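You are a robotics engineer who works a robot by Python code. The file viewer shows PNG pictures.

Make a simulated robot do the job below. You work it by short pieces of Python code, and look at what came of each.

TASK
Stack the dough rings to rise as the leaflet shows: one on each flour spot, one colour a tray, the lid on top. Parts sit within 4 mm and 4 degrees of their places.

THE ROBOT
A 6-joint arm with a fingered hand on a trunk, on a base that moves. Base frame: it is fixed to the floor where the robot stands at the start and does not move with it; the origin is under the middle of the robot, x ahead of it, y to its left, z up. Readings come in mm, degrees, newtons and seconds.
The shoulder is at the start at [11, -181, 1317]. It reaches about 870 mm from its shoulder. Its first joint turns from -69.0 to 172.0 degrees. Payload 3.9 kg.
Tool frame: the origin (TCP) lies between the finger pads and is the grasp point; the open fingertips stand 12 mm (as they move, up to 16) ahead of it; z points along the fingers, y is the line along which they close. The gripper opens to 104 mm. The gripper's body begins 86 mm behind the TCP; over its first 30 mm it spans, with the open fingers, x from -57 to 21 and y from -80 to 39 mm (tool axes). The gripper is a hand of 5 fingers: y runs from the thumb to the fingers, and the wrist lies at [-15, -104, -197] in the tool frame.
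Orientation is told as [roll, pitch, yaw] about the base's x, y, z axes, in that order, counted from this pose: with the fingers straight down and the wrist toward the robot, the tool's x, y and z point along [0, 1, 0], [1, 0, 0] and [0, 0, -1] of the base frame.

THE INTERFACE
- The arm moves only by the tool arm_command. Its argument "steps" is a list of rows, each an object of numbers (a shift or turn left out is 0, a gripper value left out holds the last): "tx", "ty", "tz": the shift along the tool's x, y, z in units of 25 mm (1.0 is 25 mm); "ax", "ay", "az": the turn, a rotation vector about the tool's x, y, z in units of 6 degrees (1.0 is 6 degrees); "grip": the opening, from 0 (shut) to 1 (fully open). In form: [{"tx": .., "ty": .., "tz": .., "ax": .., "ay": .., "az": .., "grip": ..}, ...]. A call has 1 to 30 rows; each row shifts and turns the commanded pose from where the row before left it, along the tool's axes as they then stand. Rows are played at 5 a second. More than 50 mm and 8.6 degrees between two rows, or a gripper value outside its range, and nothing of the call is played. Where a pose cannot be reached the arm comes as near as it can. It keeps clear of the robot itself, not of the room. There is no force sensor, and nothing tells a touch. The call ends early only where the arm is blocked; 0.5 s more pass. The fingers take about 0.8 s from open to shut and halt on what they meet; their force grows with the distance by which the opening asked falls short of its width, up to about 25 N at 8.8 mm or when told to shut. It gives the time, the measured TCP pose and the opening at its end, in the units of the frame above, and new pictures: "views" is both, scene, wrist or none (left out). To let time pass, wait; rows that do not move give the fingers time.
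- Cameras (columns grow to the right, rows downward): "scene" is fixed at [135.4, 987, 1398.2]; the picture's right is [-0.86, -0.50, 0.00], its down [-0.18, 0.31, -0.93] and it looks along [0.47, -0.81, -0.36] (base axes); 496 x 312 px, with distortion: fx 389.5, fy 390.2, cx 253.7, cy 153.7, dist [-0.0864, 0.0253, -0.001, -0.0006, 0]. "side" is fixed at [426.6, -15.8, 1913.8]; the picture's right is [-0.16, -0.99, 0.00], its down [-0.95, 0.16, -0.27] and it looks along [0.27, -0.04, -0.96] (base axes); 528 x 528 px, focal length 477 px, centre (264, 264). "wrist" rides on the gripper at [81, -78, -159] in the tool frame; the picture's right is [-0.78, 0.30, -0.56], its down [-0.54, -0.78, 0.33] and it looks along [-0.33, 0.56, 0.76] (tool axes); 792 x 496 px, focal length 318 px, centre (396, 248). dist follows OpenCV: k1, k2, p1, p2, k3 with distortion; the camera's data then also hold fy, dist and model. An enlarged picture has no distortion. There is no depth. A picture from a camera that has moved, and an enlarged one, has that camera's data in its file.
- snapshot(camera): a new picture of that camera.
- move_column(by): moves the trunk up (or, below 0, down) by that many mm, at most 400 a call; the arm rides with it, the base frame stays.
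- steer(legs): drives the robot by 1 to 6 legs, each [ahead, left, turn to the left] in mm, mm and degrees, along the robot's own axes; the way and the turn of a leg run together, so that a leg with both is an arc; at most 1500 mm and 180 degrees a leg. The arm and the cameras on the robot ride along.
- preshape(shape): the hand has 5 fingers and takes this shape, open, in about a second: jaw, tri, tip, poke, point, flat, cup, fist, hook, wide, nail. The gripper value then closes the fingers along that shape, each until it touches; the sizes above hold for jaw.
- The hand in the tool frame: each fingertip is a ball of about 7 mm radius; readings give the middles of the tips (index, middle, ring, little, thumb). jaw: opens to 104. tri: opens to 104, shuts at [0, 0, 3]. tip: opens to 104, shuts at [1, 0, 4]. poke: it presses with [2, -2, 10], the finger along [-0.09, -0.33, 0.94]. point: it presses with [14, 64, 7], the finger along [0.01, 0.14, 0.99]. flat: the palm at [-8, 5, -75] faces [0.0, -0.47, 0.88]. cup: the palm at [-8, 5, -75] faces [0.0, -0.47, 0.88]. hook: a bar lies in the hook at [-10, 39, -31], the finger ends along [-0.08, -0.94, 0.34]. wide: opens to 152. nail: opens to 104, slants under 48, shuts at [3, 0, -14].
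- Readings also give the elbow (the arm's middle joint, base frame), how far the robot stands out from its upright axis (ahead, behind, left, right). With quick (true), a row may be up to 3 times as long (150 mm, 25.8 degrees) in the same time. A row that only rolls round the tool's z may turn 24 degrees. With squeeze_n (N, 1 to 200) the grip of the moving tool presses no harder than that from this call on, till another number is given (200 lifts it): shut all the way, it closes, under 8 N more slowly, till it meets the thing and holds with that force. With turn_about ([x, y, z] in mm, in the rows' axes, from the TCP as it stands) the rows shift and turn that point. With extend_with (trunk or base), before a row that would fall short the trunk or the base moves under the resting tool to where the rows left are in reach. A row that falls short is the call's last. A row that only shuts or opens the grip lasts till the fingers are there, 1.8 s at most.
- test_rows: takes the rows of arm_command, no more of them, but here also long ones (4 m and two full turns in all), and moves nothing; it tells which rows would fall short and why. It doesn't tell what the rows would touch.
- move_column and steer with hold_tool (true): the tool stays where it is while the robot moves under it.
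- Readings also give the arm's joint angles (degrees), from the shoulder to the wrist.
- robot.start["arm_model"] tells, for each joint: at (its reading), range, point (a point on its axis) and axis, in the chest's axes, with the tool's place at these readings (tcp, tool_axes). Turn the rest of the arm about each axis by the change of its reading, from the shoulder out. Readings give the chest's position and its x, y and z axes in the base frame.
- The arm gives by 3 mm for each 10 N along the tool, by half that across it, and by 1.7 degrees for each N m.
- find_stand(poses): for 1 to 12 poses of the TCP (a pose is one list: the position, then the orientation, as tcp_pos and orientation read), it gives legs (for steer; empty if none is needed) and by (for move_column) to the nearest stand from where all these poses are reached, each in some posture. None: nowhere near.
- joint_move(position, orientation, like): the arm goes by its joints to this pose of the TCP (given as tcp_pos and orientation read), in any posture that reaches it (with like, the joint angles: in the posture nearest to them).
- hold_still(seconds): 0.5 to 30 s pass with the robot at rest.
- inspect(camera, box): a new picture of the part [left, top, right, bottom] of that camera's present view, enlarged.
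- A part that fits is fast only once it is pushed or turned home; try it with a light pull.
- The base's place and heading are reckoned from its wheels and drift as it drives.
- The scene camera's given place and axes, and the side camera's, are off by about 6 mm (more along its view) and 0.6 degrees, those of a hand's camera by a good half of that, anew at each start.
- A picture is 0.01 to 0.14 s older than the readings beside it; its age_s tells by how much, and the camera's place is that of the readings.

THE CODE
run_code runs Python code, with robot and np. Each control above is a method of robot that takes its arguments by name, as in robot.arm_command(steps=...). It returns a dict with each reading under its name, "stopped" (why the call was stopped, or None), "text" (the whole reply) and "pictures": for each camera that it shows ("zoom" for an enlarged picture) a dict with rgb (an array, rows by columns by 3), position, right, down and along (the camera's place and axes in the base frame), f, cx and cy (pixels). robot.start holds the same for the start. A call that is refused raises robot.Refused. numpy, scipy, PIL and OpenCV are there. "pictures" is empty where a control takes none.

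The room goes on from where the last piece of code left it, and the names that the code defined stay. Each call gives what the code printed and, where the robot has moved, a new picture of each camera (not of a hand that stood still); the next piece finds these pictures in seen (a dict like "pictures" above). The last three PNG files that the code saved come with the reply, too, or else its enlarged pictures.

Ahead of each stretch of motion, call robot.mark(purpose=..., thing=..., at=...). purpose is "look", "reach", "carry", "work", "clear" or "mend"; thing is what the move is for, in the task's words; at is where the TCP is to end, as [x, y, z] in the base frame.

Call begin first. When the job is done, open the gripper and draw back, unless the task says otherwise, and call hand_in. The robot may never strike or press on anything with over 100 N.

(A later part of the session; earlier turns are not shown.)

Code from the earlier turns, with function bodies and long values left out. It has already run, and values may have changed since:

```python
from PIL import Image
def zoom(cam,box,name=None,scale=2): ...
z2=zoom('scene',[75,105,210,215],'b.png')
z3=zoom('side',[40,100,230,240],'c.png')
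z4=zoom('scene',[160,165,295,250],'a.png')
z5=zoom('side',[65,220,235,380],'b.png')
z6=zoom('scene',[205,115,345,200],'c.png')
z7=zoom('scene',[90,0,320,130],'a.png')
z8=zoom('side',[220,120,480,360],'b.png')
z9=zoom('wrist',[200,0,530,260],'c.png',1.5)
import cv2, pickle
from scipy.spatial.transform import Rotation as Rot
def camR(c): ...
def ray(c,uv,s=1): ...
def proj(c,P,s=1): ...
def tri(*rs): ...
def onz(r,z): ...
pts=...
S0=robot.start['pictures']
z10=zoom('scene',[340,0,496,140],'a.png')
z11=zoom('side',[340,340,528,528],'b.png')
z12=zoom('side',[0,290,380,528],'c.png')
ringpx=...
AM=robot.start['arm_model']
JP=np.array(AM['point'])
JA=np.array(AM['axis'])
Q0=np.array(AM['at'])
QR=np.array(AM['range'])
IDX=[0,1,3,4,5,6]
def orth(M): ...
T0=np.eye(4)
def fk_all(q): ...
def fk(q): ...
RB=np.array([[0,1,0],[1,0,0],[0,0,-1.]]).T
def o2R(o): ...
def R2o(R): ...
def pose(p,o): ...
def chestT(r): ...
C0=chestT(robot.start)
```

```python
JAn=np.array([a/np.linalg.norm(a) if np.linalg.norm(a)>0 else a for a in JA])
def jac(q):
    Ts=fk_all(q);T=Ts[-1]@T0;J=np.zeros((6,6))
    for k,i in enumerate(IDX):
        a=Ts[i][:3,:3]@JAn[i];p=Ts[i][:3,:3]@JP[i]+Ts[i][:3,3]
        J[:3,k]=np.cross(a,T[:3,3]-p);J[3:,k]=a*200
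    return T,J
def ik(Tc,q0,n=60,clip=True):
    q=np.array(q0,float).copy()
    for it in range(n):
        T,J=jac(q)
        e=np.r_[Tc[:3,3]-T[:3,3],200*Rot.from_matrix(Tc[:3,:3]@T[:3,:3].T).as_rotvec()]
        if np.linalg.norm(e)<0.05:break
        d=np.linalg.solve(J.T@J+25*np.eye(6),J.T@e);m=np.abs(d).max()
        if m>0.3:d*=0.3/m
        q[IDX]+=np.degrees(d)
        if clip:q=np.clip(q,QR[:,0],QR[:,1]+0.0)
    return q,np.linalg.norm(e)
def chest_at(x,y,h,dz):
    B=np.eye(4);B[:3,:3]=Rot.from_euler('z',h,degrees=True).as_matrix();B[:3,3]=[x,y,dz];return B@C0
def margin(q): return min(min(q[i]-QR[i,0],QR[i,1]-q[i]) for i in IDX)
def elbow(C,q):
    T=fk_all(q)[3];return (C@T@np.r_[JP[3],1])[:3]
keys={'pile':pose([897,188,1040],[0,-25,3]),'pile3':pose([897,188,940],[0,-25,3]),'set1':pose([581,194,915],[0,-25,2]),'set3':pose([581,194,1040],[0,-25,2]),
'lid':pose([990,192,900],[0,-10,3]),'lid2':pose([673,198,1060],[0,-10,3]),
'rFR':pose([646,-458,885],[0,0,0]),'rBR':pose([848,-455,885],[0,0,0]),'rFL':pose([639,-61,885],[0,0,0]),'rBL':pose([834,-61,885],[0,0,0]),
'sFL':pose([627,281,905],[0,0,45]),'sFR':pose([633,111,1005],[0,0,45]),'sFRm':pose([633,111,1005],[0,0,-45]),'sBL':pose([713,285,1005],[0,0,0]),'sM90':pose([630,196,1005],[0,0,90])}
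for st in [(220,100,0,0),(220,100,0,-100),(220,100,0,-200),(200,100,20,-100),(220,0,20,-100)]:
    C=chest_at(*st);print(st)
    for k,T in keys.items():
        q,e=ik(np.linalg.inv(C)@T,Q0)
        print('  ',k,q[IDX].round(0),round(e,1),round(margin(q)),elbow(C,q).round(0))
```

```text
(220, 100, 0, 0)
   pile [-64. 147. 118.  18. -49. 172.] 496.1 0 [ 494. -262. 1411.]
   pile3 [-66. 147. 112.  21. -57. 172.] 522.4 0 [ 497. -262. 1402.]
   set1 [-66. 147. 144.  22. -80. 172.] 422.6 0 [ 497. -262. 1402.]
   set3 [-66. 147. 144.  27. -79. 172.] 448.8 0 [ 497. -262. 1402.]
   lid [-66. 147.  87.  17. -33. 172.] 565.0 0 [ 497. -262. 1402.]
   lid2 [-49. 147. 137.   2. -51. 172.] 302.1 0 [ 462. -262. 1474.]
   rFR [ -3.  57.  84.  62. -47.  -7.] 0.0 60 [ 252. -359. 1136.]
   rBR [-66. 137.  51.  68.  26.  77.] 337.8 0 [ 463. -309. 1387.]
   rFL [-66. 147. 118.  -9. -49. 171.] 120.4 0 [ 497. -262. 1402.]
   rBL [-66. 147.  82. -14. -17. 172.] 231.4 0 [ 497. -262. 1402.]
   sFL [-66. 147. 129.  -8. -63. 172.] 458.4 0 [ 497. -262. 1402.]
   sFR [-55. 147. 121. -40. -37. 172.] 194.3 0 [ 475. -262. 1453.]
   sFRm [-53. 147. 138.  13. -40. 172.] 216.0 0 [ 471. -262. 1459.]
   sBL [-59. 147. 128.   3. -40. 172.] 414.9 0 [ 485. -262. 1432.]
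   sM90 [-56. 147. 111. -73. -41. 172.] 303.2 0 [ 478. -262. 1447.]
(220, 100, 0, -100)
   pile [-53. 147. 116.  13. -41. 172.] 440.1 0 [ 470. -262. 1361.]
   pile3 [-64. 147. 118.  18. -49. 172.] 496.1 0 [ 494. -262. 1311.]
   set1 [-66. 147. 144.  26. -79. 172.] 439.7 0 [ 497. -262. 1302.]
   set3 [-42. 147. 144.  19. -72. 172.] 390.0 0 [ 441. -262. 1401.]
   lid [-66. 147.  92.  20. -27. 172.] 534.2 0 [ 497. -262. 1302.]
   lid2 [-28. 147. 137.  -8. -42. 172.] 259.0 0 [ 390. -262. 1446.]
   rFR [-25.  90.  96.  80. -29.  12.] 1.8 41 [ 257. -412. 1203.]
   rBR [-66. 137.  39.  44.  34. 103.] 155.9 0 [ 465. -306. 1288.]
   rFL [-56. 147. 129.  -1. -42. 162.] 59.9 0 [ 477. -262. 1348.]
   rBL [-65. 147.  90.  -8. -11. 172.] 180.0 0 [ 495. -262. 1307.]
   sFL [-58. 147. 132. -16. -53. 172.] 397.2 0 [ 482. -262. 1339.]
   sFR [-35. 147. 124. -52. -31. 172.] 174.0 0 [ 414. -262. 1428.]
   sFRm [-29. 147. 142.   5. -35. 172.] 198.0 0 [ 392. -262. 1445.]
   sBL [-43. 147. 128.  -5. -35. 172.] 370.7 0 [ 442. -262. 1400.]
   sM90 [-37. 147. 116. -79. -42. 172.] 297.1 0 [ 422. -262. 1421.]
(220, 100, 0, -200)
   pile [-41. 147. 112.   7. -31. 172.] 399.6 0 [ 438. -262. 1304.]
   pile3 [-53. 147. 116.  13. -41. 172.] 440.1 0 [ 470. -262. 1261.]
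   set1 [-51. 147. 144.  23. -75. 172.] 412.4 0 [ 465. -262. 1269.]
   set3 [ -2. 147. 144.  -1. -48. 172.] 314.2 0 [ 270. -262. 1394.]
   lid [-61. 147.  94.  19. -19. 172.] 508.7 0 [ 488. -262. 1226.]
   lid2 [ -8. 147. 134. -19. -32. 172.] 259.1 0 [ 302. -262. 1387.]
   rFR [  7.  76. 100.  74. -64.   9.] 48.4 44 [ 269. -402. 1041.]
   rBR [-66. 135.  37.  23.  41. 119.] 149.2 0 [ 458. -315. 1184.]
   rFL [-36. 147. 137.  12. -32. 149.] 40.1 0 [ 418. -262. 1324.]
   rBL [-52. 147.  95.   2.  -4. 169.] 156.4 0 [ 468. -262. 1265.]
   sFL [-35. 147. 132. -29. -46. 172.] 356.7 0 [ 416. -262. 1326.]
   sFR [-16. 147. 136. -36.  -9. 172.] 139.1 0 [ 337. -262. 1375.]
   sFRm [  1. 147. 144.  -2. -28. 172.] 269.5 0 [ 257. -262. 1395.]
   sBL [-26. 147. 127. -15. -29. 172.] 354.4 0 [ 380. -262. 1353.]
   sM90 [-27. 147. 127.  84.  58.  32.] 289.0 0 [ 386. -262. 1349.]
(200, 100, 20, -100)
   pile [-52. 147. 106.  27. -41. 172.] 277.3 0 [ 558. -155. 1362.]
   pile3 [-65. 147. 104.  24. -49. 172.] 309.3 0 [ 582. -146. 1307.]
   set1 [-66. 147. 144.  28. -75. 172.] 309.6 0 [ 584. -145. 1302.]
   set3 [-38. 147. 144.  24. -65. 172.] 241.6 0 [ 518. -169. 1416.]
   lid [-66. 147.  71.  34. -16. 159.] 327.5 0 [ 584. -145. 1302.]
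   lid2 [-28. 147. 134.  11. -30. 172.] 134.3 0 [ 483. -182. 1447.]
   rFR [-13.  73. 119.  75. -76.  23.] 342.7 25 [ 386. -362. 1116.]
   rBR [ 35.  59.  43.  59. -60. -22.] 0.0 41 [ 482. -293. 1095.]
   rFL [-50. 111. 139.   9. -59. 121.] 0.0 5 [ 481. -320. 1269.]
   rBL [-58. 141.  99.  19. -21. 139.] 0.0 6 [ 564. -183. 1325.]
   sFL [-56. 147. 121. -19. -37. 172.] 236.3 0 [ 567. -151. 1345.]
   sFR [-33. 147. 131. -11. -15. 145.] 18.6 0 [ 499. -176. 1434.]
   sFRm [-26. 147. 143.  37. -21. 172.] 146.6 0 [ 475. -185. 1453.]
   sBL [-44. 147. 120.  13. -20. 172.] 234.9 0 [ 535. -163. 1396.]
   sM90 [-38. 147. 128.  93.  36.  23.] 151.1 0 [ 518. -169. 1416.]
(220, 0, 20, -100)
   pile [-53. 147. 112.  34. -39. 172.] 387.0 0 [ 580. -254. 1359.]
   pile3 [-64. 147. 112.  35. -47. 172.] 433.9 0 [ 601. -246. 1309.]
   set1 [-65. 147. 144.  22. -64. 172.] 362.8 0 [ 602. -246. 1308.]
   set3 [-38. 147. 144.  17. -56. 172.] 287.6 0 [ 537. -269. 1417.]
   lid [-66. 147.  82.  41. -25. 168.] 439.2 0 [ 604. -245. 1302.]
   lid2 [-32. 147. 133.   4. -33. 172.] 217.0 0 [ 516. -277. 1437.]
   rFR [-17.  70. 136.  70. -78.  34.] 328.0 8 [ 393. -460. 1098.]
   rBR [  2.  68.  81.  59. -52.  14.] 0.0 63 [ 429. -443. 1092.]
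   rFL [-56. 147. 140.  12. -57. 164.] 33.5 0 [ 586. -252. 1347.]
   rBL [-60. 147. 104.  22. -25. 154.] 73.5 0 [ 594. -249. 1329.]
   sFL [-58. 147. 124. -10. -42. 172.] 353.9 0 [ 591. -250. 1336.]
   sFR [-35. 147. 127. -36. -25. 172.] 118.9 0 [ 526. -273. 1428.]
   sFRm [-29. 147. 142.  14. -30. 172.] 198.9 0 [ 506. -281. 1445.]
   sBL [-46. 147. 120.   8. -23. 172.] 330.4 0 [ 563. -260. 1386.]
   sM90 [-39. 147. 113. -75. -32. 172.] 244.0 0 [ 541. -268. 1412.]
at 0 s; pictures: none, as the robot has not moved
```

```python
def rotm(a,th):
    K=np.array([[0,-a[2],a[1]],[a[2],0,-a[0]],[-a[1],a[0],0]])
    return np.eye(3)+np.sin(th)[:,None,None]*K+(1-np.cos(th))[:,None,None]*(K@K)
def vfk(Q):
    n=len(Q);R=np.tile(np.eye(3),(n,1,1));t=np.zeros((n,3));out={}
    for i in IDX:
        Ri=rotm(JAn[i],np.radians(Q[:,i]-Q0[i]));ti=JP[i]-Ri@JP[i]
        t=t+np.einsum('nij,nj->ni',R,ti);R=R@Ri;out[i]=(R,t)
    return out,R@T0[:3,:3],t+R@T0[:3,3]
def vik(Ts,Q,n=40):
    Q=np.array(Q,float).copy();Ts=np.array(Ts)
    for it in range(n+1):
        o,R,p=vfk(Q)
        e=np.c_[Ts[:,:3,3]-p,200*Rot.from_matrix(Ts[:,:3,:3]@R.transpose(0,2,1)).as_rotvec()]
        if it==n or np.abs(e).max()<0.02:break
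        J=np.zeros((len(Q),6,6))
        for k,i in enumerate(IDX):
            a=o[i][0]@JAn[i];pp=o[i][0]@JP[i]+o[i][1];J[:,:3,k]=np.cross(a,p-pp);J[:,3:,k]=200*a
        Jt=J.transpose(0,2,1)
        d=np.linalg.solve(Jt@J+25*np.eye(6),(Jt@e[:,:,None]))[:,:,0]
        m=np.abs(d).max(1,keepdims=True);d*=np.minimum(1,0.35/np.maximum(m,1e-9))
        Q[:,IDX]+=np.degrees(d);Q=np.clip(Q,QR[:,0],QR[:,1])
    return Q,np.linalg.norm(e,axis=1)
QS=np.array([10,40,0,90,40,-50,0.])
import time
t=time.time()
for st in [(220,100,0,0),(220,100,0,-100),(220,100,0,-200),(220,100,25,-100),(220,50,25,-100),(220,100,45,-100)]:
    C=chest_at(*st);print(st)
    Q,e=vik([np.linalg.inv(C)@T for T in keys.values()],np.tile(QS,(len(keys),1)))
    for k,q,ee in zip(keys,Q,e):
        print('  ',k,q[IDX].round(0),round(ee,1),round(margin(q)),elbow(C,q).round(0))
print(time.time()-t)
```

```text
(220, 100, 0, 0)
   pile [ 37. -23.  63. -47. -44.  19.] 169.2 0 [ 437.   48. 1091.]
   pile3 [ 36. -23.  43. -61. -28.  43.] 96.6 0 [ 433.   48. 1087.]
   set1 [ -25.  -23.  140.   13.  -47. -172.] 579.4 0 [ 129.   48. 1029.]
   set3 [   3.  -23.  140.  -41.  -28. -172.] 783.2 0 [ 273.   48. 1014.]
   lid [ 55. -23.  22. -26. -34.  24.] 86.5 0 [ 496.   48. 1164.]
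   lid2 [ -26.  -23.  134. -164.   60.   82.] 297.8 0 [ 125.   48. 1030.]
   rFR [ -3.  57.  84.  62. -47.  -7.] 0.0 60 [ 252. -359. 1136.]
   rBR [ 64.  29.  10.  37. -47. -43.] 50.9 8 [ 504. -240. 1215.]
   rFL [ -2. -17. 115. -14. -75.  -7.] 0.0 6 [ 250.   14. 1000.]
   rBL [ 31.  -8.  70.  -9. -64.   3.] 0.0 15 [ 424.  -33. 1051.]
   sFL [ -10.  -23.   95. -134.  -50.  -40.] 630.7 0 [ 204.   48. 1012.]
   sFR [  16.  -23.  120.  -24. -107.  -56.] 209.1 0 [ 344.   48. 1033.]
   sFRm [  -3.  -23.  101. -124.  -54.   41.] 389.4 0 [ 242.   48. 1011.]
   sBL [  16.  -23.   90. -105.  -69.   -0.] 545.2 0 [ 342.   48. 1032.]
   sM90 [  25.  -23.  104.   -8. -115.  -78.] 221.7 0 [ 385.   48. 1053.]
(220, 100, 0, -100)
   pile [ 44. -23.  72. -44. -58.  11.] 205.2 0 [ 464.   48. 1019.]
   pile3 [ 37. -23.  63. -47. -44.  19.] 169.2 0 [437.  48. 991.]
   set1 [  -2.  -23.  143.  -30.  -40. -172.] 743.0 0 [251.  48. 912.]
   set3 [ -29.  -23.  144. -164.  115. -172.] 363.7 0 [106.  48. 938.]
   lid [ 63. -23.  22. -30. -43.  29.] 73.4 0 [ 515.   48. 1104.]
   lid2 [ -31.  -23.  144. -164.   71.   56.] 417.4 0 [ 97.  48. 942.]
   rFR [-25.  90.  96.  80. -29.  12.] 1.8 41 [ 257. -412. 1203.]
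   rBR [ 71.  31.  13.  31. -56. -39.] 18.4 11 [ 509. -252. 1153.]
   rFL [  8. -21. 125. -19. -94. -12.] 0.0 2 [301.  39. 916.]
   rBL [ 36. -10.  81. -10. -80.   1.] 0.0 13 [445. -27. 970.]
   sFL [ -44.  -23.  133. -154.   38.   24.] 413.4 0 [ 38.  48. 980.]
   sFR [  33.  -23.  124.  -37. -115.  -58.] 260.9 0 [422.  48. 978.]
   sFRm [ -34.  -23.  132. -164.   -2.  113.] 314.7 0 [ 84.  48. 948.]
   sBL [  25.  -23.   89. -118.  -77.   -0.] 564.4 0 [386.  48. 954.]
   sM90 [  39.  -23.  110.  -10. -115.  -75.] 277.1 0 [ 446.   48. 1000.]
(220, 100, 0, -200)
   pile [ 56. -23.  72. -41. -70.  10.] 207.4 0 [500.  48. 972.]
   pile3 [ 44. -23.  72. -44. -58.  11.] 205.2 0 [464.  48. 919.]
   set1 [ -43.  -23.  144. -164.  101. -172.] 386.7 0 [ 44.  48. 875.]
   set3 [ -49.  -23.  144. -160.   90.   62.] 519.4 0 [ 19.  48. 896.]
   lid [ 72. -23.  22. -27. -53.  28.] 75.7 0 [ 530.   48. 1052.]
   lid2 [ -17.  -23.  144. -164.   11.  119.] 350.1 0 [169.  48. 817.]
   rFR [ -4.  84. 101.  78. -51.  12.] 52.9 43 [ 258. -411. 1082.]
   rBR [ 81.  32.  15.  25. -65. -35.] 1.0 13 [ 512. -258. 1100.]
   rFL [  23.  -23.  130.  -25. -112.  -16.] 5.6 0 [378.  48. 849.]
   rBL [ 45. -10.  86. -10. -94.   1.] 0.0 13 [480. -23. 906.]
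   sFL [ -40.  -23.  144. -164.   31.  112.] 351.8 0 [ 58.  48. 865.]
   sFR [  55.  -23.  122.  -43. -115.  -58.] 308.7 0 [496.  48. 965.]
   sFRm [  14.  -23.  101. -151.  -70.   44.] 432.8 0 [333.  48. 829.]
   sBL [  43.  -23.   90. -111.  -96.   -1.] 552.7 0 [461.  48. 915.]
   sM90 [  55.  -23.  110.    9. -115.  -54.] 249.4 0 [496.  48. 965.]
(220, 100, 25, -100)
   pile [ 40. -14.  89. -34. -70.  18.] 0.0 9 [481. 107. 989.]
   pile3 [ 31. -12.  83. -37. -57.  26.] 0.0 11 [449.  84. 954.]
   set1 [-28. -23. 144.   2. -51. -98.] 341.6 0 [145.   7. 935.]
   set3 [ -66.  -23.  144. -118.   60.   54.] 385.2 0 [  10.  -56. 1067.]
   lid [ 56.  -3.  40. -24. -53.  31.] 0.0 20 [ 560.   80. 1054.]
   lid2 [ 32. -23. 121. -95. -72. -12.] 362.1 0 [419. 135. 973.]
   rFR [-45.  93. 129.  89. -12.  17.] 498.8 15 [ 477. -345. 1209.]
   rBR [-11.  81.  59.  94. -39.  -9.] 0.0 55 [ 462. -348. 1162.]
   rFL [-22.  35. 144.   6. -91.  49.] 2.8 0 [ 321. -263.  955.]
   rBL [ 14.  29. 106.  13. -86.  30.] 0.0 29 [ 464. -165.  944.]
   sFL [ 16. -23. 117. -38. -92. -37.] 235.1 0 [355. 105. 933.]
   sFR [  26.  -13.  142.   -1. -115.  -19.] 88.2 0 [424.  78. 939.]
   sFRm [  24.  -23.  117.  -85. -101.   33.] 151.4 0 [388. 121. 951.]
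   sBL [ 36. -23.  96. -59. -94.  15.] 185.7 0 [433. 142. 986.]
   sM90 [  33.  -11.  129.   34. -115.  -30.] 112.5 0 [462.  79. 959.]
(220, 50, 25, -100)
   pile [ 43. -19.  81. -41. -67.  23.] 0.0 4 [ 475.   85. 1007.]
   pile3 [ 34. -17.  75. -44. -54.  31.] 0.0 6 [449.  63. 972.]
   set1 [ -47.  -23.  126. -132.   23.   61.] 271.6 0 [ 66. -79. 990.]
   set3 [ -66.  -23.  144. -116.   68.   33.] 444.5 0 [  10. -106. 1067.]
   lid [ 64.  -7.  21. -32. -46.  41.] 0.0 16 [ 569.   57. 1100.]
   lid2 [  26.  -23.  111. -114.  -62.    2.] 415.6 0 [397.  75. 956.]
   rFR [-44.  94. 133.  88. -14.  19.] 479.9 11 [ 478. -394. 1211.]
   rBR [-12.  78.  73.  77. -40.  11.] 35.5 54 [ 457. -397. 1145.]
   rFL [ -7.   3. 140. -13. -99.  20.] 0.0 4 [ 302. -131.  886.]
   rBL [ 19.  18. 104.   3. -89.  25.] 0.0 26 [ 468. -147.  929.]
   sFL [ 19. -23. 112. -47. -89. -36.] 308.1 0 [367.  61. 939.]
   sFR [  27.  -23.  133.  -20. -115.  -32.] 64.7 0 [401.  77. 959.]
   sFRm [ 25. -23. 111. -94. -98.  39.] 214.1 0 [392.  73. 953.]
   sBL [ 38. -23.  88. -62. -93.  21.] 223.8 0 [443.  96. 995.]
   sM90 [  35.  -23.  119.   14. -115.  -43.] 93.7 0 [431.  91. 984.]
(220, 100, 45, -100)
   pile [ 28.  17. 107. -21. -85.  33.] 0.0 30 [548.  36. 952.]
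   pile3 [ 18.  15. 101. -25. -71.  42.] 0.0 38 [505.   5. 921.]
   set1 [-44. -23. 130. -97.   3.  43.] 206.4 0 [129. -65. 978.]
   set3 [ -66.  -23.  144. -164.   65.  169.] 448.6 0 [  76. -118. 1067.]
   lid [ 37.  21.  70.  -9. -68.  36.] 0.0 44 [586.  44. 986.]
   lid2 [  30.  -23.  132.  -56. -108.    2.] 0.0 0 [392. 196. 968.]
   rFR [ -58.  103.   91.  164.  -21. -140.] 609.6 0 [ 639. -193. 1231.]
   rBR [-66.  95.   4. 164. -58. -64.] 180.4 0 [ 615. -228. 1201.]
   rFL [-54.  47. 144.   5. -78.  80.] 146.4 0 [ 407. -310. 1062.]
   rBL [-28.  85. 131.  55. -60.  74.] 232.1 13 [ 597. -246. 1175.]
   sFL [ 10. -23. 127. -20. -98. -14.] 0.0 0 [323. 128. 922.]
   sFR [  -0.   57.  144.   51. -105.   56.] 94.1 0 [ 573. -198. 1038.]
   sFRm [  24.  -12.  129.  -71. -115.   36.] 68.6 0 [417. 140. 933.]
   sBL [  34.  -18.  108.  -46. -108.   23.] 0.0 5 [424. 191. 971.]
   sM90 [  9.  58. 144.  72. -84.   7.] 2.7 0 [ 593. -179. 1047.]
0.5206377506256104
at 0 s; pictures: none, as the robot has not moved
```

```python
def tcpT(r): return pose(r['tcp_pos'],r['orientation'])
Tt=tcpT(robot.start)
zh=zoom('scene',[352,60,432,122])
def rectify(c,O,ex,ey,xr,yr,ppm=4):
    xs=np.arange(xr[0],xr[1],1/ppm);ys=np.arange(yr[0],yr[1],1/ppm)
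    X,Y=np.meshgrid(xs,ys);P=np.array(O)+X.reshape(-1,1)*ex+Y.reshape(-1,1)*ey
    uv=proj(c,P).astype(np.float32)-0.5
    return cv2.remap(c['rgb'],uv[:,0].reshape(X.shape),uv[:,1].reshape(X.shape),cv2.INTER_CUBIC)
def grid(im,xr,yr,ppm,step=20):
    im=im.copy()
    for x in range(int(np.ceil(xr[0]/step))*step,int(xr[1]),step):
        u=int((x-xr[0])*ppm);cv2.line(im,(u,0),(u,im.shape[0]),(255,255,0) if x==0 else (200,200,200),1);cv2.putText(im,str(x),(u+2,12),0,0.4,(255,255,0),1)
    for y in range(int(np.ceil(yr[0]/step))*step,int(yr[1]),step):
        v=int((y-yr[0])*ppm);cv2.line(im,(0,v),(im.shape[1],v),(255,255,0) if y==0 else (200,200,200),1);cv2.putText(im,str(y),(2,v-2),0,0.4,(255,255,0),1)
    return im
im=rectify(zh,Tt[:3,3],Tt[:3,1],Tt[:3,2],(-140,100),(-180,30),4)
Image.fromarray(grid(im,(-140,100),(-180,30),4)).save('a.png')
zw=zoom('wrist',[320,170,792,496],'b.png',1.3)
```

```text
at 0 s; pictures: a.png, b.png
```

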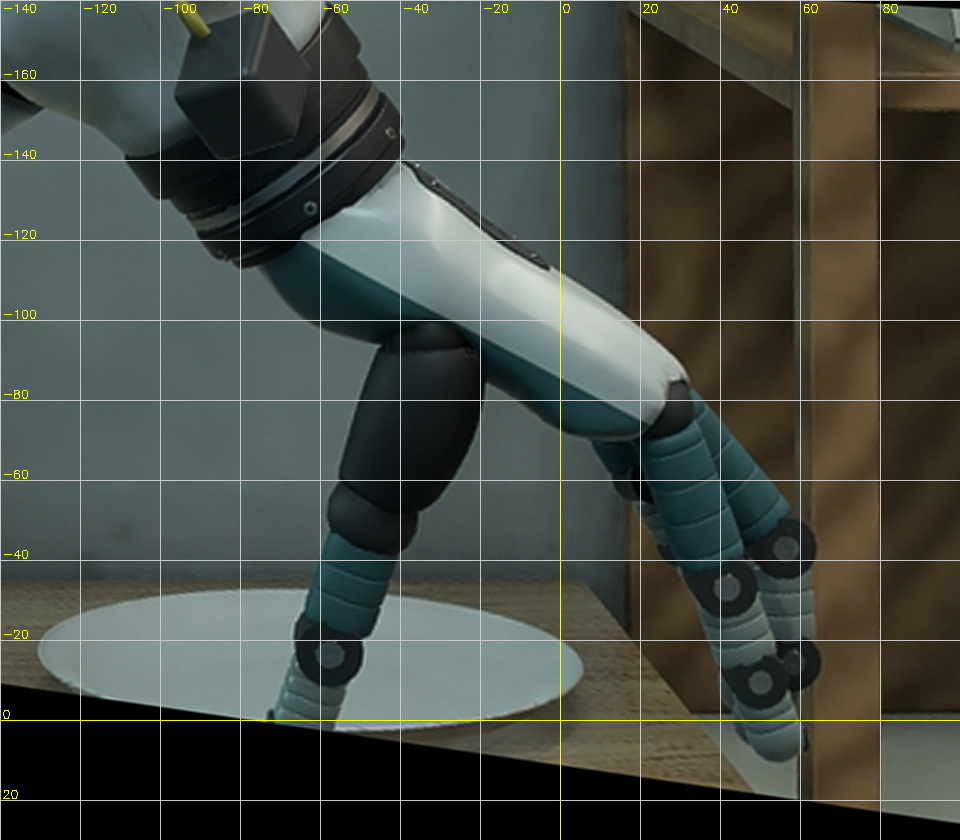

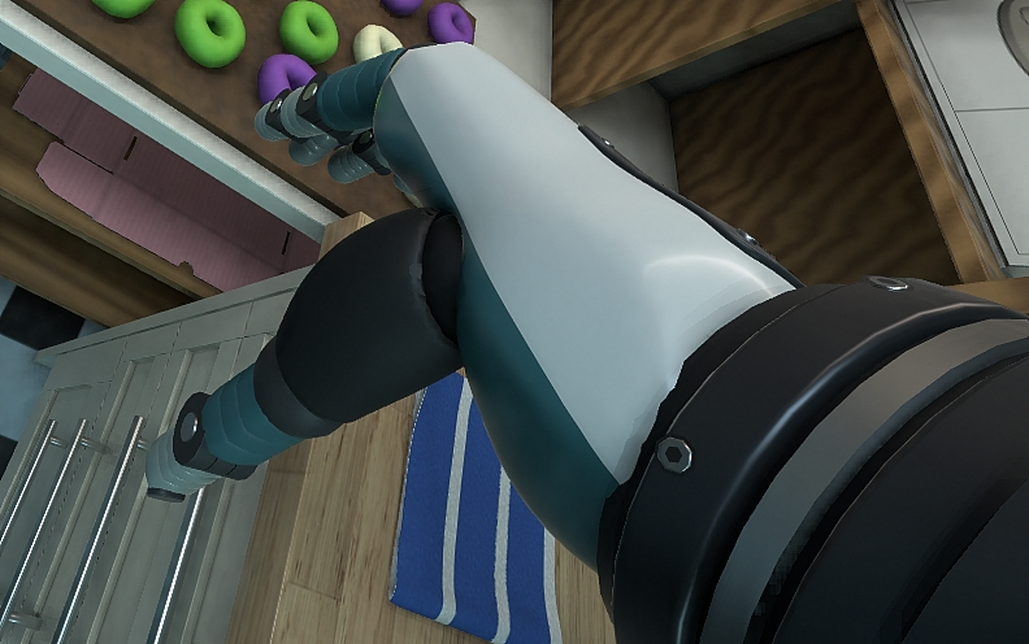

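```python
def tool2chest(p): return T0[:3,:3]@np.array(p,float)+T0[:3,3]
W=JP[5].copy()
# foot of J5 axis on J6 axis
F5=tri((JP[4],JAn[4]),(JP[5],JAn[5]))[0]
print('F5',F5,'offset',np.dot(F5-W,JAn[5]),'elbow',JP[3],'J5 axis to elbow',np.cross(JP[3]-JP[4],JAn[4]))
# capsules: (link, a, b, r) in chest coords at Q0
CAPS=[(1,JP[1],JP[3],58),
 (3,JP[3]-45*JAn[3],JP[3]+45*JAn[3],55),
 (3,JP[3],JP[4],50),
 (4,JP[4],F5-60*JAn[4],38),
 (4,F5-60*JAn[4],F5,42),
 (4,F5-15*JAn[5],F5+10*JAn[5],42),
 (5,W-15*JAn[5],W+45*JAn[5],48),
 (5,W,JP[6],45),
 (6,JP[6],JP[6]+20*JAn[6],42),
 (6,tool2chest([81,-78,-162]),tool2chest([20,-78,-162]),22),
 (6,tool2chest([-15,-50,-120]),tool2chest([-15,10,-88]),34)]
def drawcaps(c,C,q,s=2):
    im=np.array(Image.fromarray(c['rgb']).resize((c['rgb'].shape[1]*s,c['rgb'].shape[0]*s),Image.LANCZOS));Ts=fk_all(q)
    for l,a,b,r in CAPS:
        for t in np.linspace(0,1,4):
            P=(C@Ts[l]@np.r_[a+(b-a)*t,1])[:3];uv=proj(c,P,s)[0];d=np.dot(P-c['position'],c['along'])
            cv2.circle(im,(int(uv[0]),int(uv[1])),int(r*c['f']/d*s),(255,255,0),1)
    return im
Image.fromarray(drawcaps(z10,C0,Q0)).save('a.png');Image.fromarray(drawcaps(z11,C0,Q0)).save('b.png')
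```

```text
F5 [ 265.5 -258.2  -82.3] offset -61.71463170861856 elbow [ 185.2 -434.9  152.4] J5 axis to elbow [-13.7 -18.8 -18.8]
at 0 s; pictures: a.png, b.png
```

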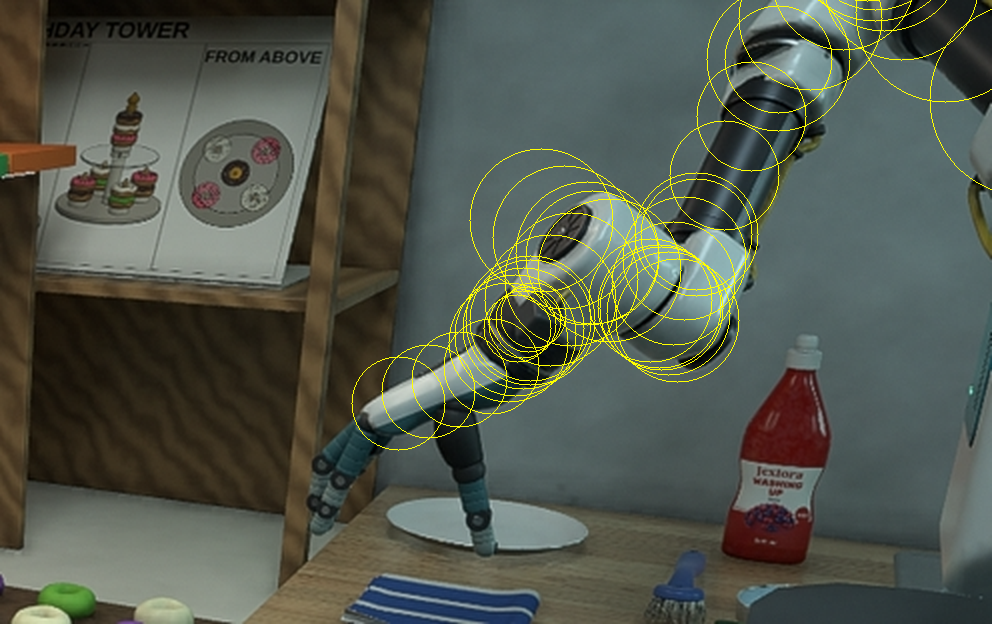

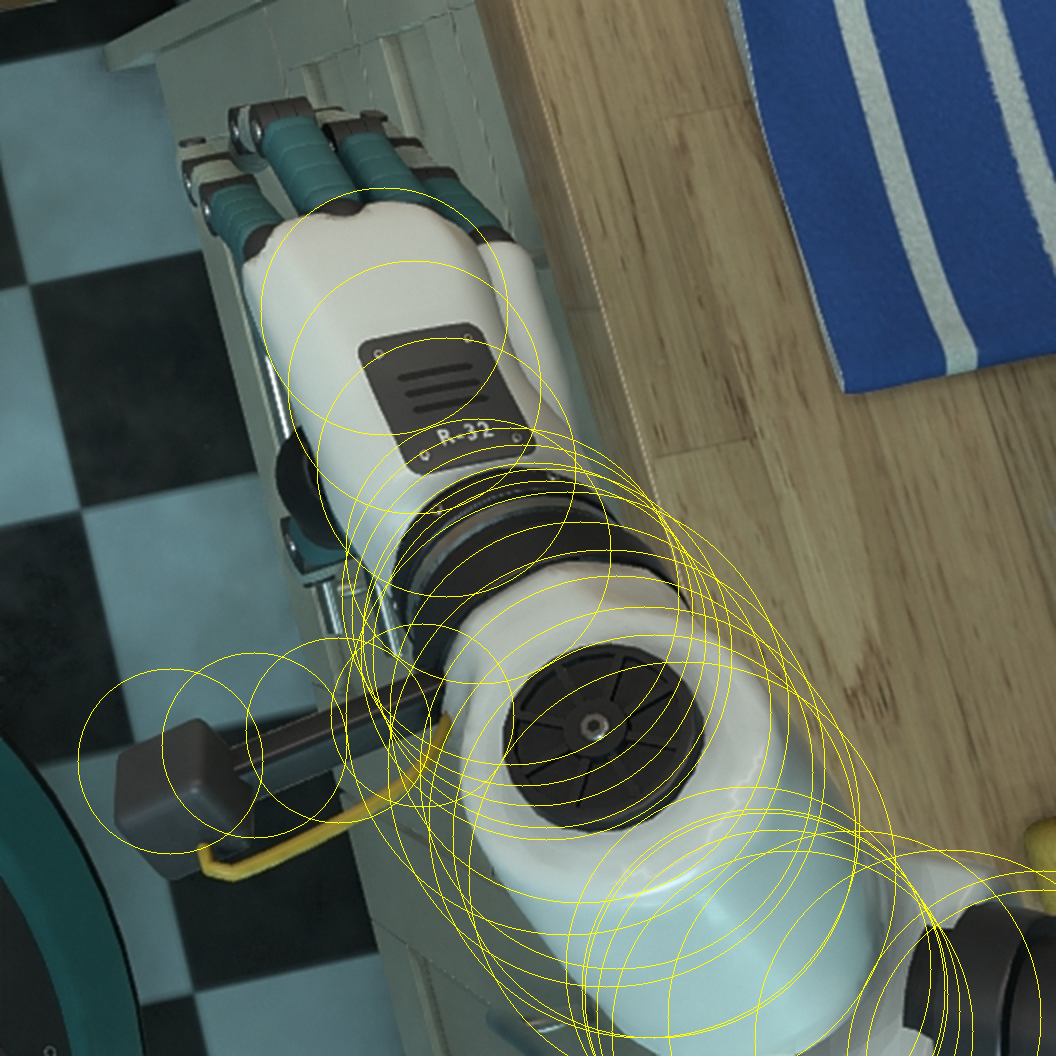

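```python
CAPS[6]=(5,W-15*JAn[5],W+8*JAn[5],45)
SPH=[]
for l,a,b,r in CAPS:
    n=max(2,int(np.linalg.norm(b-a)/35)+1)
    for t in np.linspace(0,1,n): SPH.append((l,a+(b-a)*t,r))
SL=np.array([s[0] for s in SPH]);SP=np.array([s[1] for s in SPH]);SR=np.array([s[2] for s in SPH],float)
def vsph(C,Q):
    o,_,_=vfk(Q);P=np.zeros((len(Q),len(SPH),3))
    for l in set(SL):
        m=SL==l;P[:,m]=np.einsum('nij,kj->nki',o[l][0],SP[m])+o[l][1][:,None]
    return P@C[:3,:3].T+C[:3,3]
def boxd(P,lo,hi):
    d=np.maximum(np.array(lo)-P,P-np.array(hi));return np.linalg.norm(np.maximum(d,0),axis=-1)+np.minimum(d.max(-1),0)
BOX={'table':([540,-900,0],[1200,390,865]),'rings':([600,-490,0],[880,-30,898]),'rc':([-600,-1000,0],[553,-372,915]),'lc':([497,385,0],[1200,1200,865]),
'bowl':([590,440,0],[800,660,940]),'jar':([880,390,0],[1000,500,985]),'awn':([826,-800,1283],[1200,360,1310]),
'leaf1':([915,-485,0],[1200,-55,930]),'leaf2':([945,-485,0],[1200,-55,1000]),'leaf3':([975,-485,0],[1200,-55,1160]),'base':([565,48,0],[783,348,897])}
def clear(C,Q,stack=None,pile=None,detail=False):
    P=vsph(C,Q);B=dict(BOX)
    D=[boxd(P,*b)-SR for b in B.values()];names=list(B)
    if stack is not None:
        st=np.broadcast_to(stack,(len(Q),));hi=np.zeros((len(Q),1,3));hi[:,0]=np.c_[np.full(len(Q),772),np.full(len(Q),336),st]
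        D.append(boxd(P,[575,60,0],hi)-SR);names.append('stack')
    if pile is not None:
        st=np.broadcast_to(pile,(len(Q),));hi=np.zeros((len(Q),1,3));hi[:,0]=np.c_[np.full(len(Q),1090),np.full(len(Q),332),st]
        D.append(boxd(P,[890,52,0],hi)-SR);names.append('pile')
    D=np.array(D)
    if detail:
        out=[]
        for n in range(len(Q)):
            i,j=np.unravel_index(D[:,n].argmin(),D[:,n].shape);out.append((round(D[i,n,j]),names[i],int(SL[j])))
        return out
    return D.min(axis=(0,2))
def vmargin(Q): return np.minimum(Q[:,IDX]-QR[IDX,0],QR[IDX,1]-Q[:,IDX]).min(1)
G=[]
def add(name,ps,stack=897,pile=880): 
    for T in ps: G.append((name,T,stack,pile))
add('pile1',[pose([897,188,1070],[0,-20,3])]);add('pile2',[pose([897,188,990],[0,-20,3])],945);add('pile3',[pose([897,188,940],[0,-20,3])],995)
add('set1',[pose([581,194,915],[0,-20,2])]);add('set3',[pose([581,194,1040],[0,-20,2])])
add('lid',[pose([990,192,900],[0,0,3])],1045);add('lid2',[pose([673,198,1080],[0,0,3])])
for nm,p in [('rFR',[646,-458,885]),('rBR',[848,-455,885]),('rFL',[639,-61,885]),('rBL',[834,-61,885])]:
    add(nm,[pose(p,[0,0,y]) for y in (-45,-20,0,20,45)],945,1015)
for z in (905,1060):
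    add('sFL%d'%z,[pose([627,281,z],[0,0,-40])]);add('sFR%d'%z,[pose([633,111,z],[0,0,40])])
    add('sBL%d'%z,[pose([713,285,z],[0,0,-50])]);add('sBR%d'%z,[pose([719,115,z],[0,0,50])])
GN=np.array([g[0] for g in G]);GT=np.array([g[1] for g in G]);GS=np.array([g[2] for g in G]);GP=np.array([g[3] for g in G])
names=list(dict.fromkeys(GN))
def score(st,verbose=False):
    C=chest_at(*st);Q,e=vik(np.linalg.inv(C)@GT,np.tile(QS,(len(G),1)),30)
    m=vmargin(Q);c=clear(C,Q,GS,GP);s=np.where(e<1,np.minimum(m,c/2),-e/5-5)
    best={n:np.where(GN==n)[0][s[GN==n].argmax()] for n in names}
    if verbose:
        cd=clear(C,Q,GS,GP,True)
        for n,i in best.items(): print('  ',n,R2o(GT[i][:3,:3]).round(),Q[i][IDX].round(),round(e[i],1),round(m[i]),cd[i])
    v=np.array([s[i] for i in best.values()]);return v.min(),np.minimum(v,12).mean(),names[v.argmin()]
t=time.time();res=[]
for x in (120,180,240):
  for y in (50,150,250,350):
    for h in (0,15,30,45,60):
      for dz in (30,-50,-130):
        if np.hypot(x-497,max(0,385-y))<290: continue
        res.append((score((x,y,h,dz)),(x,y,h,dz)))
res.sort(key=lambda a:-a[0][1]);print(time.time()-t)
for r_ in res[:12]:print(r_)
score(res[0][1],True)
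```

```text
6.711900234222412
((np.float64(-36.167042878120164), np.float64(3.8719752795533844), np.str_('rBR')), (120, 50, 45, 30))
((np.float64(-33.176303787837746), np.float64(1.4693394349939535), np.str_('rBR')), (120, 150, 30, 30))
((np.float64(-58.18718925071754), np.float64(1.2014541552610223), np.str_('rBR')), (120, 250, 30, 30))
((np.float64(-37.817289471408394), np.float64(0.3858020890169421), np.str_('rFR')), (120, 50, 45, -50))
((np.float64(-67.88684617180162), np.float64(-0.028704113183209194), np.str_('rBR')), (120, 350, 15, 30))
((np.float64(-65.45038385672788), np.float64(-0.32951945009555916), np.str_('rBR')), (120, 350, 15, -50))
((np.float64(-43.04958149940322), np.float64(-0.6904113283400548), np.str_('rBR')), (180, 250, 30, 30))
((np.float64(-45.97403101751498), np.float64(-1.2831487140007118), np.str_('sFR1060')), (120, 150, 45, 30))
((np.float64(-38.40647555461374), np.float64(-1.8201586302994983), np.str_('set3')), (120, 150, 30, -50))
((np.float64(-60.6968299290031), np.float64(-2.4276578017306005), np.str_('rBR')), (180, 350, 15, 30))
((np.float64(-48.367849923830384), np.float64(-2.4602472784603093), np.str_('rBR')), (120, 250, 15, 30))
((np.float64(-62.34546896672691), np.float64(-2.5105484960877895), np.str_('rBR')), (120, 350, 15, -130))
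   pile1 [  0. -20.   3.] [ 39.  15.  69. -22. -62.  39.] 0.0 38 (60, 'awn', 5)
   pile2 [  0. -20.   3.] [ 36.  14.  59. -27. -50.  48.] 0.0 37 (91, 'stack', 3)
   pile3 [  0. -20.   3.] [ 36.  13.  49. -33. -42.  55.] 0.0 36 (0, 'stack', 4)
   set1 [  0. -20.   2.] [ -8. -20. 101. -63. -51.  54.] 0.0 3 (70, 'base', 6)
   set3 [  0. -20.   2.] [  1. -23. 119. -60. -63.  28.] 54.6 0 (207, 'base', 6)
   lid [0. 0. 3.] [ 57.  16.  22.  -4. -45.  27.] 95.3 20 (20, 'stack', 4)
   lid2 [0. 0. 3.] [  28.   -2.  107.  -27. -104.   29.] 0.0 11 (149, 'awn', 6)
   rFR [ 0.  0. 45.] [-52.  61.  28.  -0.  61.  61.] 0.0 14 (41, 'rings', 6)
   rBR [0. 0. 0.] [ 17.  67.   2. -57.  43.  99.] 155.8 0 (44, 'leaf3', 6)
   rFL [  0.   0. -20.] [-25.  35. 116.  -6. -81.  84.] 0.0 28 (41, 'rings', 6)
   rBL [ 0.  0. 45.] [  4.  53.  72.  64. -48. -19.] 0.0 67 (41, 'rings', 6)
   sFL905 [  0.   0. -40.] [ 30. -16.  62. -51. -93.  91.] 0.0 7 (62, 'base', 6)
   sFR905 [ 0.  0. 40.] [ -8.  22. 116.  13. -70.  15.] 0.0 28 (62, 'base', 6)
   sBL905 [  0.   0. -50.] [ 49.  -8.  30. -41. -88. 106.] 0.0 15 (62, 'base', 6)
   sBR905 [ 0.  0. 50.] [  4.  31.  99.  31. -65.  -0.] 0.0 45 (62, 'base', 6)
   sFL1060 [  0.   0. -40.] [  38.  -19.   77.  -56. -110.   74.] 0.0 4 (196, 'awn', 6)
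   sFR1060 [ 0.  0. 40.] [  1.  38. 134.  27. -92.  29.] 0.0 10 (185, 'table', 3)
   sBL1060 [  0.   0. -50.] [  52.   -9.   53.  -44. -108.   89.] 0.0 7 (102, 'awn', 6)
   sBR1060 [ 0.  0. 50.] [ 11.  46. 116.  43. -82.  14.] 0.0 28 (113, 'awn', 5)
at 0 s; pictures: none, as the robot has not moved
```

```python
G=[]
add('pile1',[pose([897,188,1070],[0,-20,3])]);add('pile2',[pose([897,188,990],[0,-20,3])],945);add('pile3',[pose([897,188,940],[0,-20,3])],995)
add('set1',[pose([581,194,915],[0,-20,2])]);add('set3',[pose([581,194,1040],[0,-20,2])])
add('lid',[pose([990,192,900],[0,p,3]) for p in (0,-10,-20)],1045);add('lid2',[pose([673,198,1080],[0,p,3]) for p in (0,-10,-20)])
for nm,p in [('rFR',[646,-458,885]),('rBR',[848,-455,885]),('rFL',[639,-61,885]),('rBL',[834,-61,885])]:
    add(nm,[pose(p,[0,0,y]) for y in (-75,-60,-45,-20,0,20)],945,1015)
for z in (905,1060):
    add('sFL%d'%z,[pose([627,281,z],[0,0,-40])]);add('sFR%d'%z,[pose([633,111,z],[0,0,40])])
    add('sBL%d'%z,[pose([713,285,z],[0,0,-50])]);add('sBR%d'%z,[pose([719,115,z],[0,0,50])])
GN=np.array([g[0] for g in G]);GT=np.array([g[1] for g in G]);GS=np.array([g[2] for g in G]);GP=np.array([g[3] for g in G])
names=list(dict.fromkeys(GN))
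SEEDS=np.array([[10,40,0,90,40,-50,0.],[30,-5,0,90,-30,-70,30],[0,60,0,60,30,-40,60]])
def scores(st,verbose=False):
    C=chest_at(*st);n=len(G);k=len(SEEDS)
    Q,e=vik(np.tile(np.linalg.inv(C)@GT,(k,1,1)),np.repeat(SEEDS,n,0),25)
    m=vmargin(Q);c=clear(C,Q,np.tile(GS,k),np.tile(GP,k));s=np.where(e<1,np.minimum(np.minimum(m,c/2),-Q[:,5]-8),-e/5-2)
    N=np.tile(GN,k);best={n_:np.where(N==n_)[0][s[N==n_].argmax()] for n_ in names}
    if verbose:
        cd=clear(C,Q,np.tile(GS,k),np.tile(GP,k),True)
        for n_,i in best.items(): print('  ',n_,R2o(GT[i%n][:3,:3]).round(),Q[i][IDX].round(),round(e[i],1),round(m[i]),cd[i])
    return np.array([s[i] for i in best.values()])
t=time.time();RES={}
for x in (100,150,200,245):
  for y in (-50,0,50,100,150,200):
    for h in (20,30,40,50,60):
      for dz in (35,-60):
        RES[(x,y,h,dz)]=scores((x,y,h,dz))
print(time.time()-t)
for nm,sl in [('all',slice(None)),('tray',slice(0,7)),('ring',slice(7,None))]:
    o=sorted(RES,key=lambda k:-RES[k][sl].min());print(nm)
    for k in o[:6]:print(k,RES[k].round(0))
print(names)
```

```text
23.73242974281311
all
(100, 150, 40, -60) [ 30.  23.  -6.   8.   2.  -8.  17.  -2. -19.  20.  21.   9.  18.  13.  31.  -5. -16.  -4.  27.]
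(100, 100, 40, 35) [ 30.  37.   1.   6.  -6. -21.  20.  -9. -24.  20.  21.   7.  31.  15.  31.   5.  14.   9.  34.]
(100, 50, 40, 35) [ 30.  32.  -2.   2. -14. -24.  17. -12. -19.  21.  21.   5.  31.  -5.  31.   2.  20.  11.  26.]
(100, 0, 50, 35) [ 30.  38.  -3.   7.   0. -24.  21. -23.  -5.  21.  21.  11.  31.  -6.  31.   5.  16.  12.  33.]
(150, 150, 40, 35) [ 30.  37.   3.   4. -15.  -9.  18. -10. -25.  21.  21.   5.  21.  14.  31.   1. -13.   3.  -9.]
(100, 100, 30, 35) [ 26.  26.  -3.  -6. -25. -25.  10.  21. -25.  21.  21.  -4.  31. -12.  31. -13.  15.   5.  22.]
tray
(150, 50, 60, 35) [ 30.  42.  -3.  11.   3.  -3.  18. -67.  11.  17.  20.  12.  20.  12.  25.  -9. -24.  -9. -39.]
(150, 100, 60, 35) [ 30.  46.  -4.  16.   8.  -4.  10. -68. -10.  -9.  20.  10.  -8.   9.  -7. -12. -32. -13. -53.]
(150, 200, 50, 35) [ 30.  48.  -2.  22.  -2.  -5.   3. -16. -16. -13.  20.  15.  -8.  12.  -7.  -8. -36. -11. -48.]
(150, 200, 40, 35) [ 30.  38.   3.  13.   2.  -6.  11.  -9. -34.  20.  21.   9.  22.  18.  31.   5. -27.   1. -26.]
(150, 150, 50, 35) [ 30.  39.  -1.  14.   4.  -7.  10. -13. -17.  15.  21.  14.  -5.  14.  14.  -4. -27.  -7. -33.]
(100, 200, 40, -60) [ 30.  22.  -7.  13.   1.  -4.  12. -11. -30.  -8.  21.  11. -26.  11.  28.  -8. -27.  -7. -14.]
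ring
(100, 0, 40, 35) [ 28.  23.  -4.  -5. -20. -27.  11. -14.  -9.  21.  21.   3.  29. -11.  31.   0.  15.  -3.  23.]
(150, 50, 40, 35) [ 30.  29.   0. -11. -35. -16.   9. -14.  21.  21.  21.  -3.  28.   9.  31. -12.  10.   6.  23.]
(150, 0, 40, 35) [ 25.  25.  -2. -16. -38. -20.   4. -15.  21.  21.  21.  -6.  22.  -6.  31. -15.  11.   4.  19.]
(150, 100, 40, 35) [ 30.  35.   2.  -5. -27. -12.  11. -16. -12.  21.  21.   2.  24.  11.  31.  -7.   5.   5.  22.]
(150, 200, 30, -60) [ 30.  16. -11. -13. -27.  -3.   9.  -8. -17.   5.  21. -11.  16.   7.  31. -14. -13.  -3.  22.]
(100, -50, 40, 35) [ 19.  -5. -27.  -9. -25. -31.   7. -10.  21.  21.  21.  -5.  21. -17.  31.  -4.  17. -11.  24.]
[np.str_('pile1'), np.str_('pile2'), np.str_('pile3'), np.str_('set1'), np.str_('set3'), np.str_('lid'), np.str_('lid2'), np.str_('rFR'), np.str_('rBR'), np.str_('rFL'), np.str_('rBL'), np.str_('sFL905'), np.str_('sFR905'), np.str_('sBL905'), np.str_('sBR905'), np.str_('sFL1060'), np.str_('sFR1060'), np.str_('sBL1060'), np.str_('sBR1060')]
at 0 s; pictures: none, as the robot has not moved
```

```python
def vjac(Q):
    o,R,p=vfk(Q);J=np.zeros((len(Q),6,6))
    for k,i in enumerate(IDX):
        a=o[i][0]@JAn[i];pp=o[i][0]@JP[i]+o[i][1];J[:,:3,k]=np.cross(a,p-pp);J[:,3:,k]=200*a
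    return J
def vsig(Q):
    J=vjac(Q);return np.linalg.svd(J,compute_uv=False)[:,-1]*np.sign(np.linalg.det(J))
print(vsig(np.vstack([SEEDS,Q0])))
SG=np.sign(vsig(SEEDS[1:2]))[0]
def setG(lst):
    global G,GN,GT,GS,GP,names
    G=lst;GN=np.array([g[0] for g in G]);GT=np.array([g[1] for g in G]);GS=np.array([g[2] for g in G]);GP=np.array([g[3] for g in G]);names=[str(a) for a in dict.fromkeys(GN)]
def scores(st,verbose=False):
    C=chest_at(*st);n=len(G);k=len(SEEDS)
    Q,e=vik(np.tile(np.linalg.inv(C)@GT,(k,1,1)),np.repeat(SEEDS,n,0),22)
    m=vmargin(Q);c=clear(C,Q,np.tile(GS,k),np.tile(GP,k));sg=vsig(Q)*SG
    s=np.where(e<1,np.minimum(np.minimum(m,c/2),(sg-10)/1.5),-e/5-2)
    N=np.tile(GN,k);best={n_:np.where(N==n_)[0][s[N==n_].argmax()] for n_ in names}
    if verbose:
        cd=clear(C,Q,np.tile(GS,k),np.tile(GP,k),True)
        for n_,i in best.items(): print('  ',n_,R2o(GT[i%n][:3,:3]).round(),Q[i][IDX].round(),round(e[i],1),'m',round(m[i]),'sig',round(sg[i]),cd[i])
    return np.array([s[i] for i in best.values()])
SEEDS=np.array([[-10,70,0,70,70,-50,0.],[30,-5,0,90,-30,-70,30]])
G=[]
for nm,p in [('rFR',[646,-458,885]),('rBR',[848,-455,885]),('rFL',[639,-61,885])]:
    add(nm,[pose(p,[0,0,y]) for y in (-75,-60,-45,-30,-15,0,15,30,45)],945,1015)
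for z in (905,1060):
    add('sFL%d'%z,[pose([627,281,z],[0,0,-35])]);add('sFR%d'%z,[pose([633,111,z],[0,0,35])])
    add('sBL%d'%z,[pose([713,285,z],[0,0,-50])]);add('sBR%d'%z,[pose([719,115,z],[0,0,50])])
setG(G)
t=time.time();RES={}
for x in (100,130,160,190,220):
  for y in (-30,0,30,60,90,120):
    for h in (30,35,40,45,50):
      for dz in (35,-30):
        RES[(x,y,h,dz)]=scores((x,y,h,dz))
print(time.time()-t)
o=sorted(RES,key=lambda k:-RES[k].min())
for k in o[:10]:print(k,RES[k].round(0))
scores(o[0],True)
```

```text
[-75.  -95.5 -45.   54.3]
15.77702021598816
(130, 60, 50, 35) [-8. -8. 21. 11. 25. 19. 31.  4. -9.  2. -8.]
(160, 90, 45, 35) [-9. -4. 21.  4. 21. 14. 31.  0. -3.  1. -5.]
(130, 60, 40, 35) [-6. -9. 21.  2. 30. 11. 31. -6. 12.  9. 26.]
(160, 120, 40, -30) [ -2.  -5.  12.  -4.  11.  10.  27. -10.  -8.  -4.  -4.]
(130, 90, 45, -30) [ -8.  -2.  10.   6.  15.  13.  31.   0. -11.  -4.  -3.]
(160, 120, 40, 35) [ -3. -11.  21.   1.  21.  11.  31.  -9.  -7.   4.  10.]
(160, 90, 40, 35) [ -2.  -4.  21.  -2.  23.  10.  31. -12.   4.   5.  21.]
(130, 60, 45, 35) [-12.  -9.  21.   6.  27.  15.  31.   3.   8.   5.  24.]
(100, 0, 40, 35) [-13.  -8.  21.   3.  27. -11.  31.  -3.  14.  -3.  23.]
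(100, 0, 35, 35) [  0. -10.  21.  -3.  21. -13.  31. -13.  16.  -8.  22.]
   rFR [ 0.  0. 45.] [ -40.   65.    9.  164.  -73. -109.] 28.6 m 0 sig -3 (37, 'rings', 6)
   rBR [  0.   0. -45.] [-12.  62.  30.  55. -35.  55.] 31.8 m 28 sig 12 (26, 'rings', 6)
   rFL [  0.   0. -30.] [-34.  42. 118.  -2. -86. 104.] 0.0 m 26 sig 49 (41, 'rings', 6)
   sFL905 [  0.   0. -35.] [ 23. -12.  73. -48. -94.  85.] 0.0 m 11 sig 105 (62, 'base', 6)
   sFR905 [ 0.  0. 35.] [-18.  29. 119.   9. -65.  32.] 0.0 m 25 sig 69 (62, 'base', 6)
   sBL905 [  0.   0. -50.] [ 40.  -4.  46. -39. -94. 103.] 0.0 m 19 sig 68 (62, 'base', 6)
   sBR905 [ 0.  0. 50.] [ -8.  42. 105.  34. -56.  12.] 0.0 m 39 sig 78 (62, 'base', 6)
   sFL1060 [  0.   0. -35.] [  32.  -14.   88.  -54. -111.   68.] 0.0 m 4 sig 112 (205, 'awn', 6)
   sFR1060 [ 0.  0. 35.] [-16.  59. 140.  31. -81.  54.] 33.5 m 4 sig 10 (207, 'awn', 6)
   sBL1060 [  0.   0. -50.] [  46.   -4.   64.  -43. -113.   87.] 0.0 m 2 sig 94 (102, 'awn', 6)
   sBR1060 [ 0.  0. 50.] [-19.  82. 123.  52. -48.  41.] 29.0 m 21 sig -2 (118, 'awn', 5)
at 0 s; pictures: none, as the robot has not moved
```

```python
G=[]
add('pile1',[pose([897,188,1070],[0,-20,3])]);add('pile3',[pose([897,188,940],[0,-20,3])],995)
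add('set1',[pose([581,194,915],[0,-20,2])]);add('set3',[pose([581,194,1030],[0,-20,2])])
add('lid',[pose([990,192,900],[0,p,3]) for p in (0,-10,-20)],1045);add('lid2',[pose([673,198,1075],[0,p,3]) for p in (0,-10,-20)])
for nm,p in [('rF',[644,-379,885]),('rB',[838,-379,885]),('rFL',[639,-61,885])]:
    add(nm,[pose(p,[0,0,y]) for y in (-60,-45,-30,-15,0,15,30)],945,1015)
for z in (905,1050):
    add('sFL%d'%z,[pose([627,281,z],[0,0,-35])]);add('sFR%d'%z,[pose([633,111,z],[0,0,35])])
    add('sBL%d'%z,[pose([713,285,z],[0,0,-50])]);add('sBR%d'%z,[pose([719,115,z],[0,0,50])])
setG(G)
t=time.time();RES={}
for x in (80,110,140,170):
  for y in (0,40,80,120,160,200):
    for h in (30,36,42,48,54):
      for dz in (35,-20):
        RES[(x,y,h,dz)]=scores((x,y,h,dz))
print(time.time()-t,names)
ni=[i for i,n in enumerate(names) if not n.startswith('lid') and n!='pile3']
o=sorted(RES,key=lambda k:-RES[k][ni].min())
for k in o[:10]:print(k,RES[k].round(0))
scores(o[0],True)
```

```text
10.121861934661865 ['pile1', 'pile3', 'set1', 'set3', 'lid', 'lid2', 'rF', 'rB', 'rFL', 'sFL905', 'sFR905', 'sBL905', 'sBR905', 'sFL1050', 'sFR1050', 'sBL1050', 'sBR1050']
(80, 80, 42, 35) [ 30.  -1.   9.   3. -25.  23. -11. -10.  21.  10.  31.  -2.  31.   8.  18.  13.  35.]
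(110, 120, 36, 35) [ 30.   2.   3. -11. -20.  15. -10.  -9.  21.   4.  31.  12.  31.   0.  14.  10.  32.]
(80, 80, 36, 35) [ 30. -10.   4.  -9. -27.  18.  -7. -13.  21.   5.  31.  -5.  31.   2.  19.  11.  27.]
(80, 0, 42, 35) [ 28. -21.   3.  -9. -31.  16. -12.  14.  21.   7.  31. -13.  31.   4.  18.  -5.  27.]
(80, 40, 42, 35) [ 30.  -4.   6.  -4. -28.  18. -13.  -3.  21.   8.  31.  -8.  31.   6.  20.  14.  29.]
(140, 160, 36, 35) [ 30.   5.   4. -13. -12.  18. -12. -10.  20.   3.  24.  12.  31.  -5.  -5.   7.  19.]
(80, 80, 48, 35) [ 30.  -0.  15.  11. -23.  29. -13.  -9.  20.  16.  31.  23.  31.   7.  -8.   9.  16.]
(80, 40, 36, 35) [ 28. -22.   0. -15. -29.  13.  -3.  -8.  20.   3.  30. -10.  31.   0.  18.  -3.  26.]
(170, 200, 36, 35) [ 30.   5.   5. -15.  -3.  12. -10.  -9.  20.   2.  19.  12.  31.  -8. -15.   4. -17.]
(110, 80, 42, 35) [ 30.   1.   5.  -8. -20.  18. -17.   7.  21.   7.  30.  15.  31.   4.  12.   9.  32.]
   pile1 [  0. -20.   3.] [ 46.  16.  56. -20. -54.  37.] 0.0 m 39 sig 80 (60, 'awn', 5)
   pile3 [  0. -20.   3.] [ 46.  14.  29. -37. -30.  58.] 0.0 m 27 sig 35 (-2, 'stack', 4)
   set1 [  0. -20.   2.] [ -5. -14. 100. -54. -52.  51.] 0.0 m 9 sig 69 (70, 'base', 6)
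   set3 [  0. -20.   2.] [  3. -20. 116. -50. -66.  29.] 0.0 m 3 sig 79 (185, 'base', 6)
   lid [  0. -10.   3.] [ 55.  16.  22.  -5. -35.  24.] 115.8 m 20 sig 23 (-4, 'stack', 5)
   lid2 [  0. -10.   3.] [ 23.  -0. 106. -28. -90.  29.] 0.0 m 23 sig 94 (164, 'awn', 6)
   rF [  0.   0. -15.] [-66.  79.  60. -37.   0. 170.] 46.1 m 0 sig -3 (15, 'rings', 6)
   rB [  0.   0. -30.] [ 24.  54.  22.  38. -37.  26.] 42.4 m 20 sig 6 (31, 'rings', 6)
   rFL [0. 0. 0.] [-29.  49. 110.   6. -58.  73.] 0.0 m 34 sig 55 (41, 'rings', 6)
   sFL905 [  0.   0. -35.] [ 30. -13.  61. -48. -87.  84.] 0.0 m 10 sig 91 (62, 'base', 6)
   sFR905 [ 0.  0. 35.] [ -4.  24. 109.  15. -67.  16.] 0.0 m 35 sig 85 (62, 'base', 6)
   sBL905 [  0.   0. -50.] [ 60.  -6.   7. -41. -77. 110.] 0.0 m 5 sig 6 (62, 'base', 6)
   sBR905 [ 0.  0. 50.] [ 11.  31.  89.  37. -64.  -9.] 0.0 m 51 sig 91 (62, 'base', 6)
   sFL1050 [  0.   0. -35.] [  37.  -15.   76.  -51. -104.   68.] 0.0 m 8 sig 106 (207, 'base', 6)
   sFR1050 [ 0.  0. 35.] [  3.  39. 126.  27. -88.  27.] 0.0 m 18 sig 45 (194, 'awn', 6)
   sBL1050 [  0.   0. -50.] [  55.   -7.   45.  -42. -102.   89.] 0.0 m 13 sig 66 (107, 'awn', 6)
   sBR1050 [ 0.  0. 50.] [ 16.  42. 105.  44. -80.   3.] 0.0 m 35 sig 66 (115, 'awn', 5)
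at 0 s; pictures: none, as the robot has not moved
```

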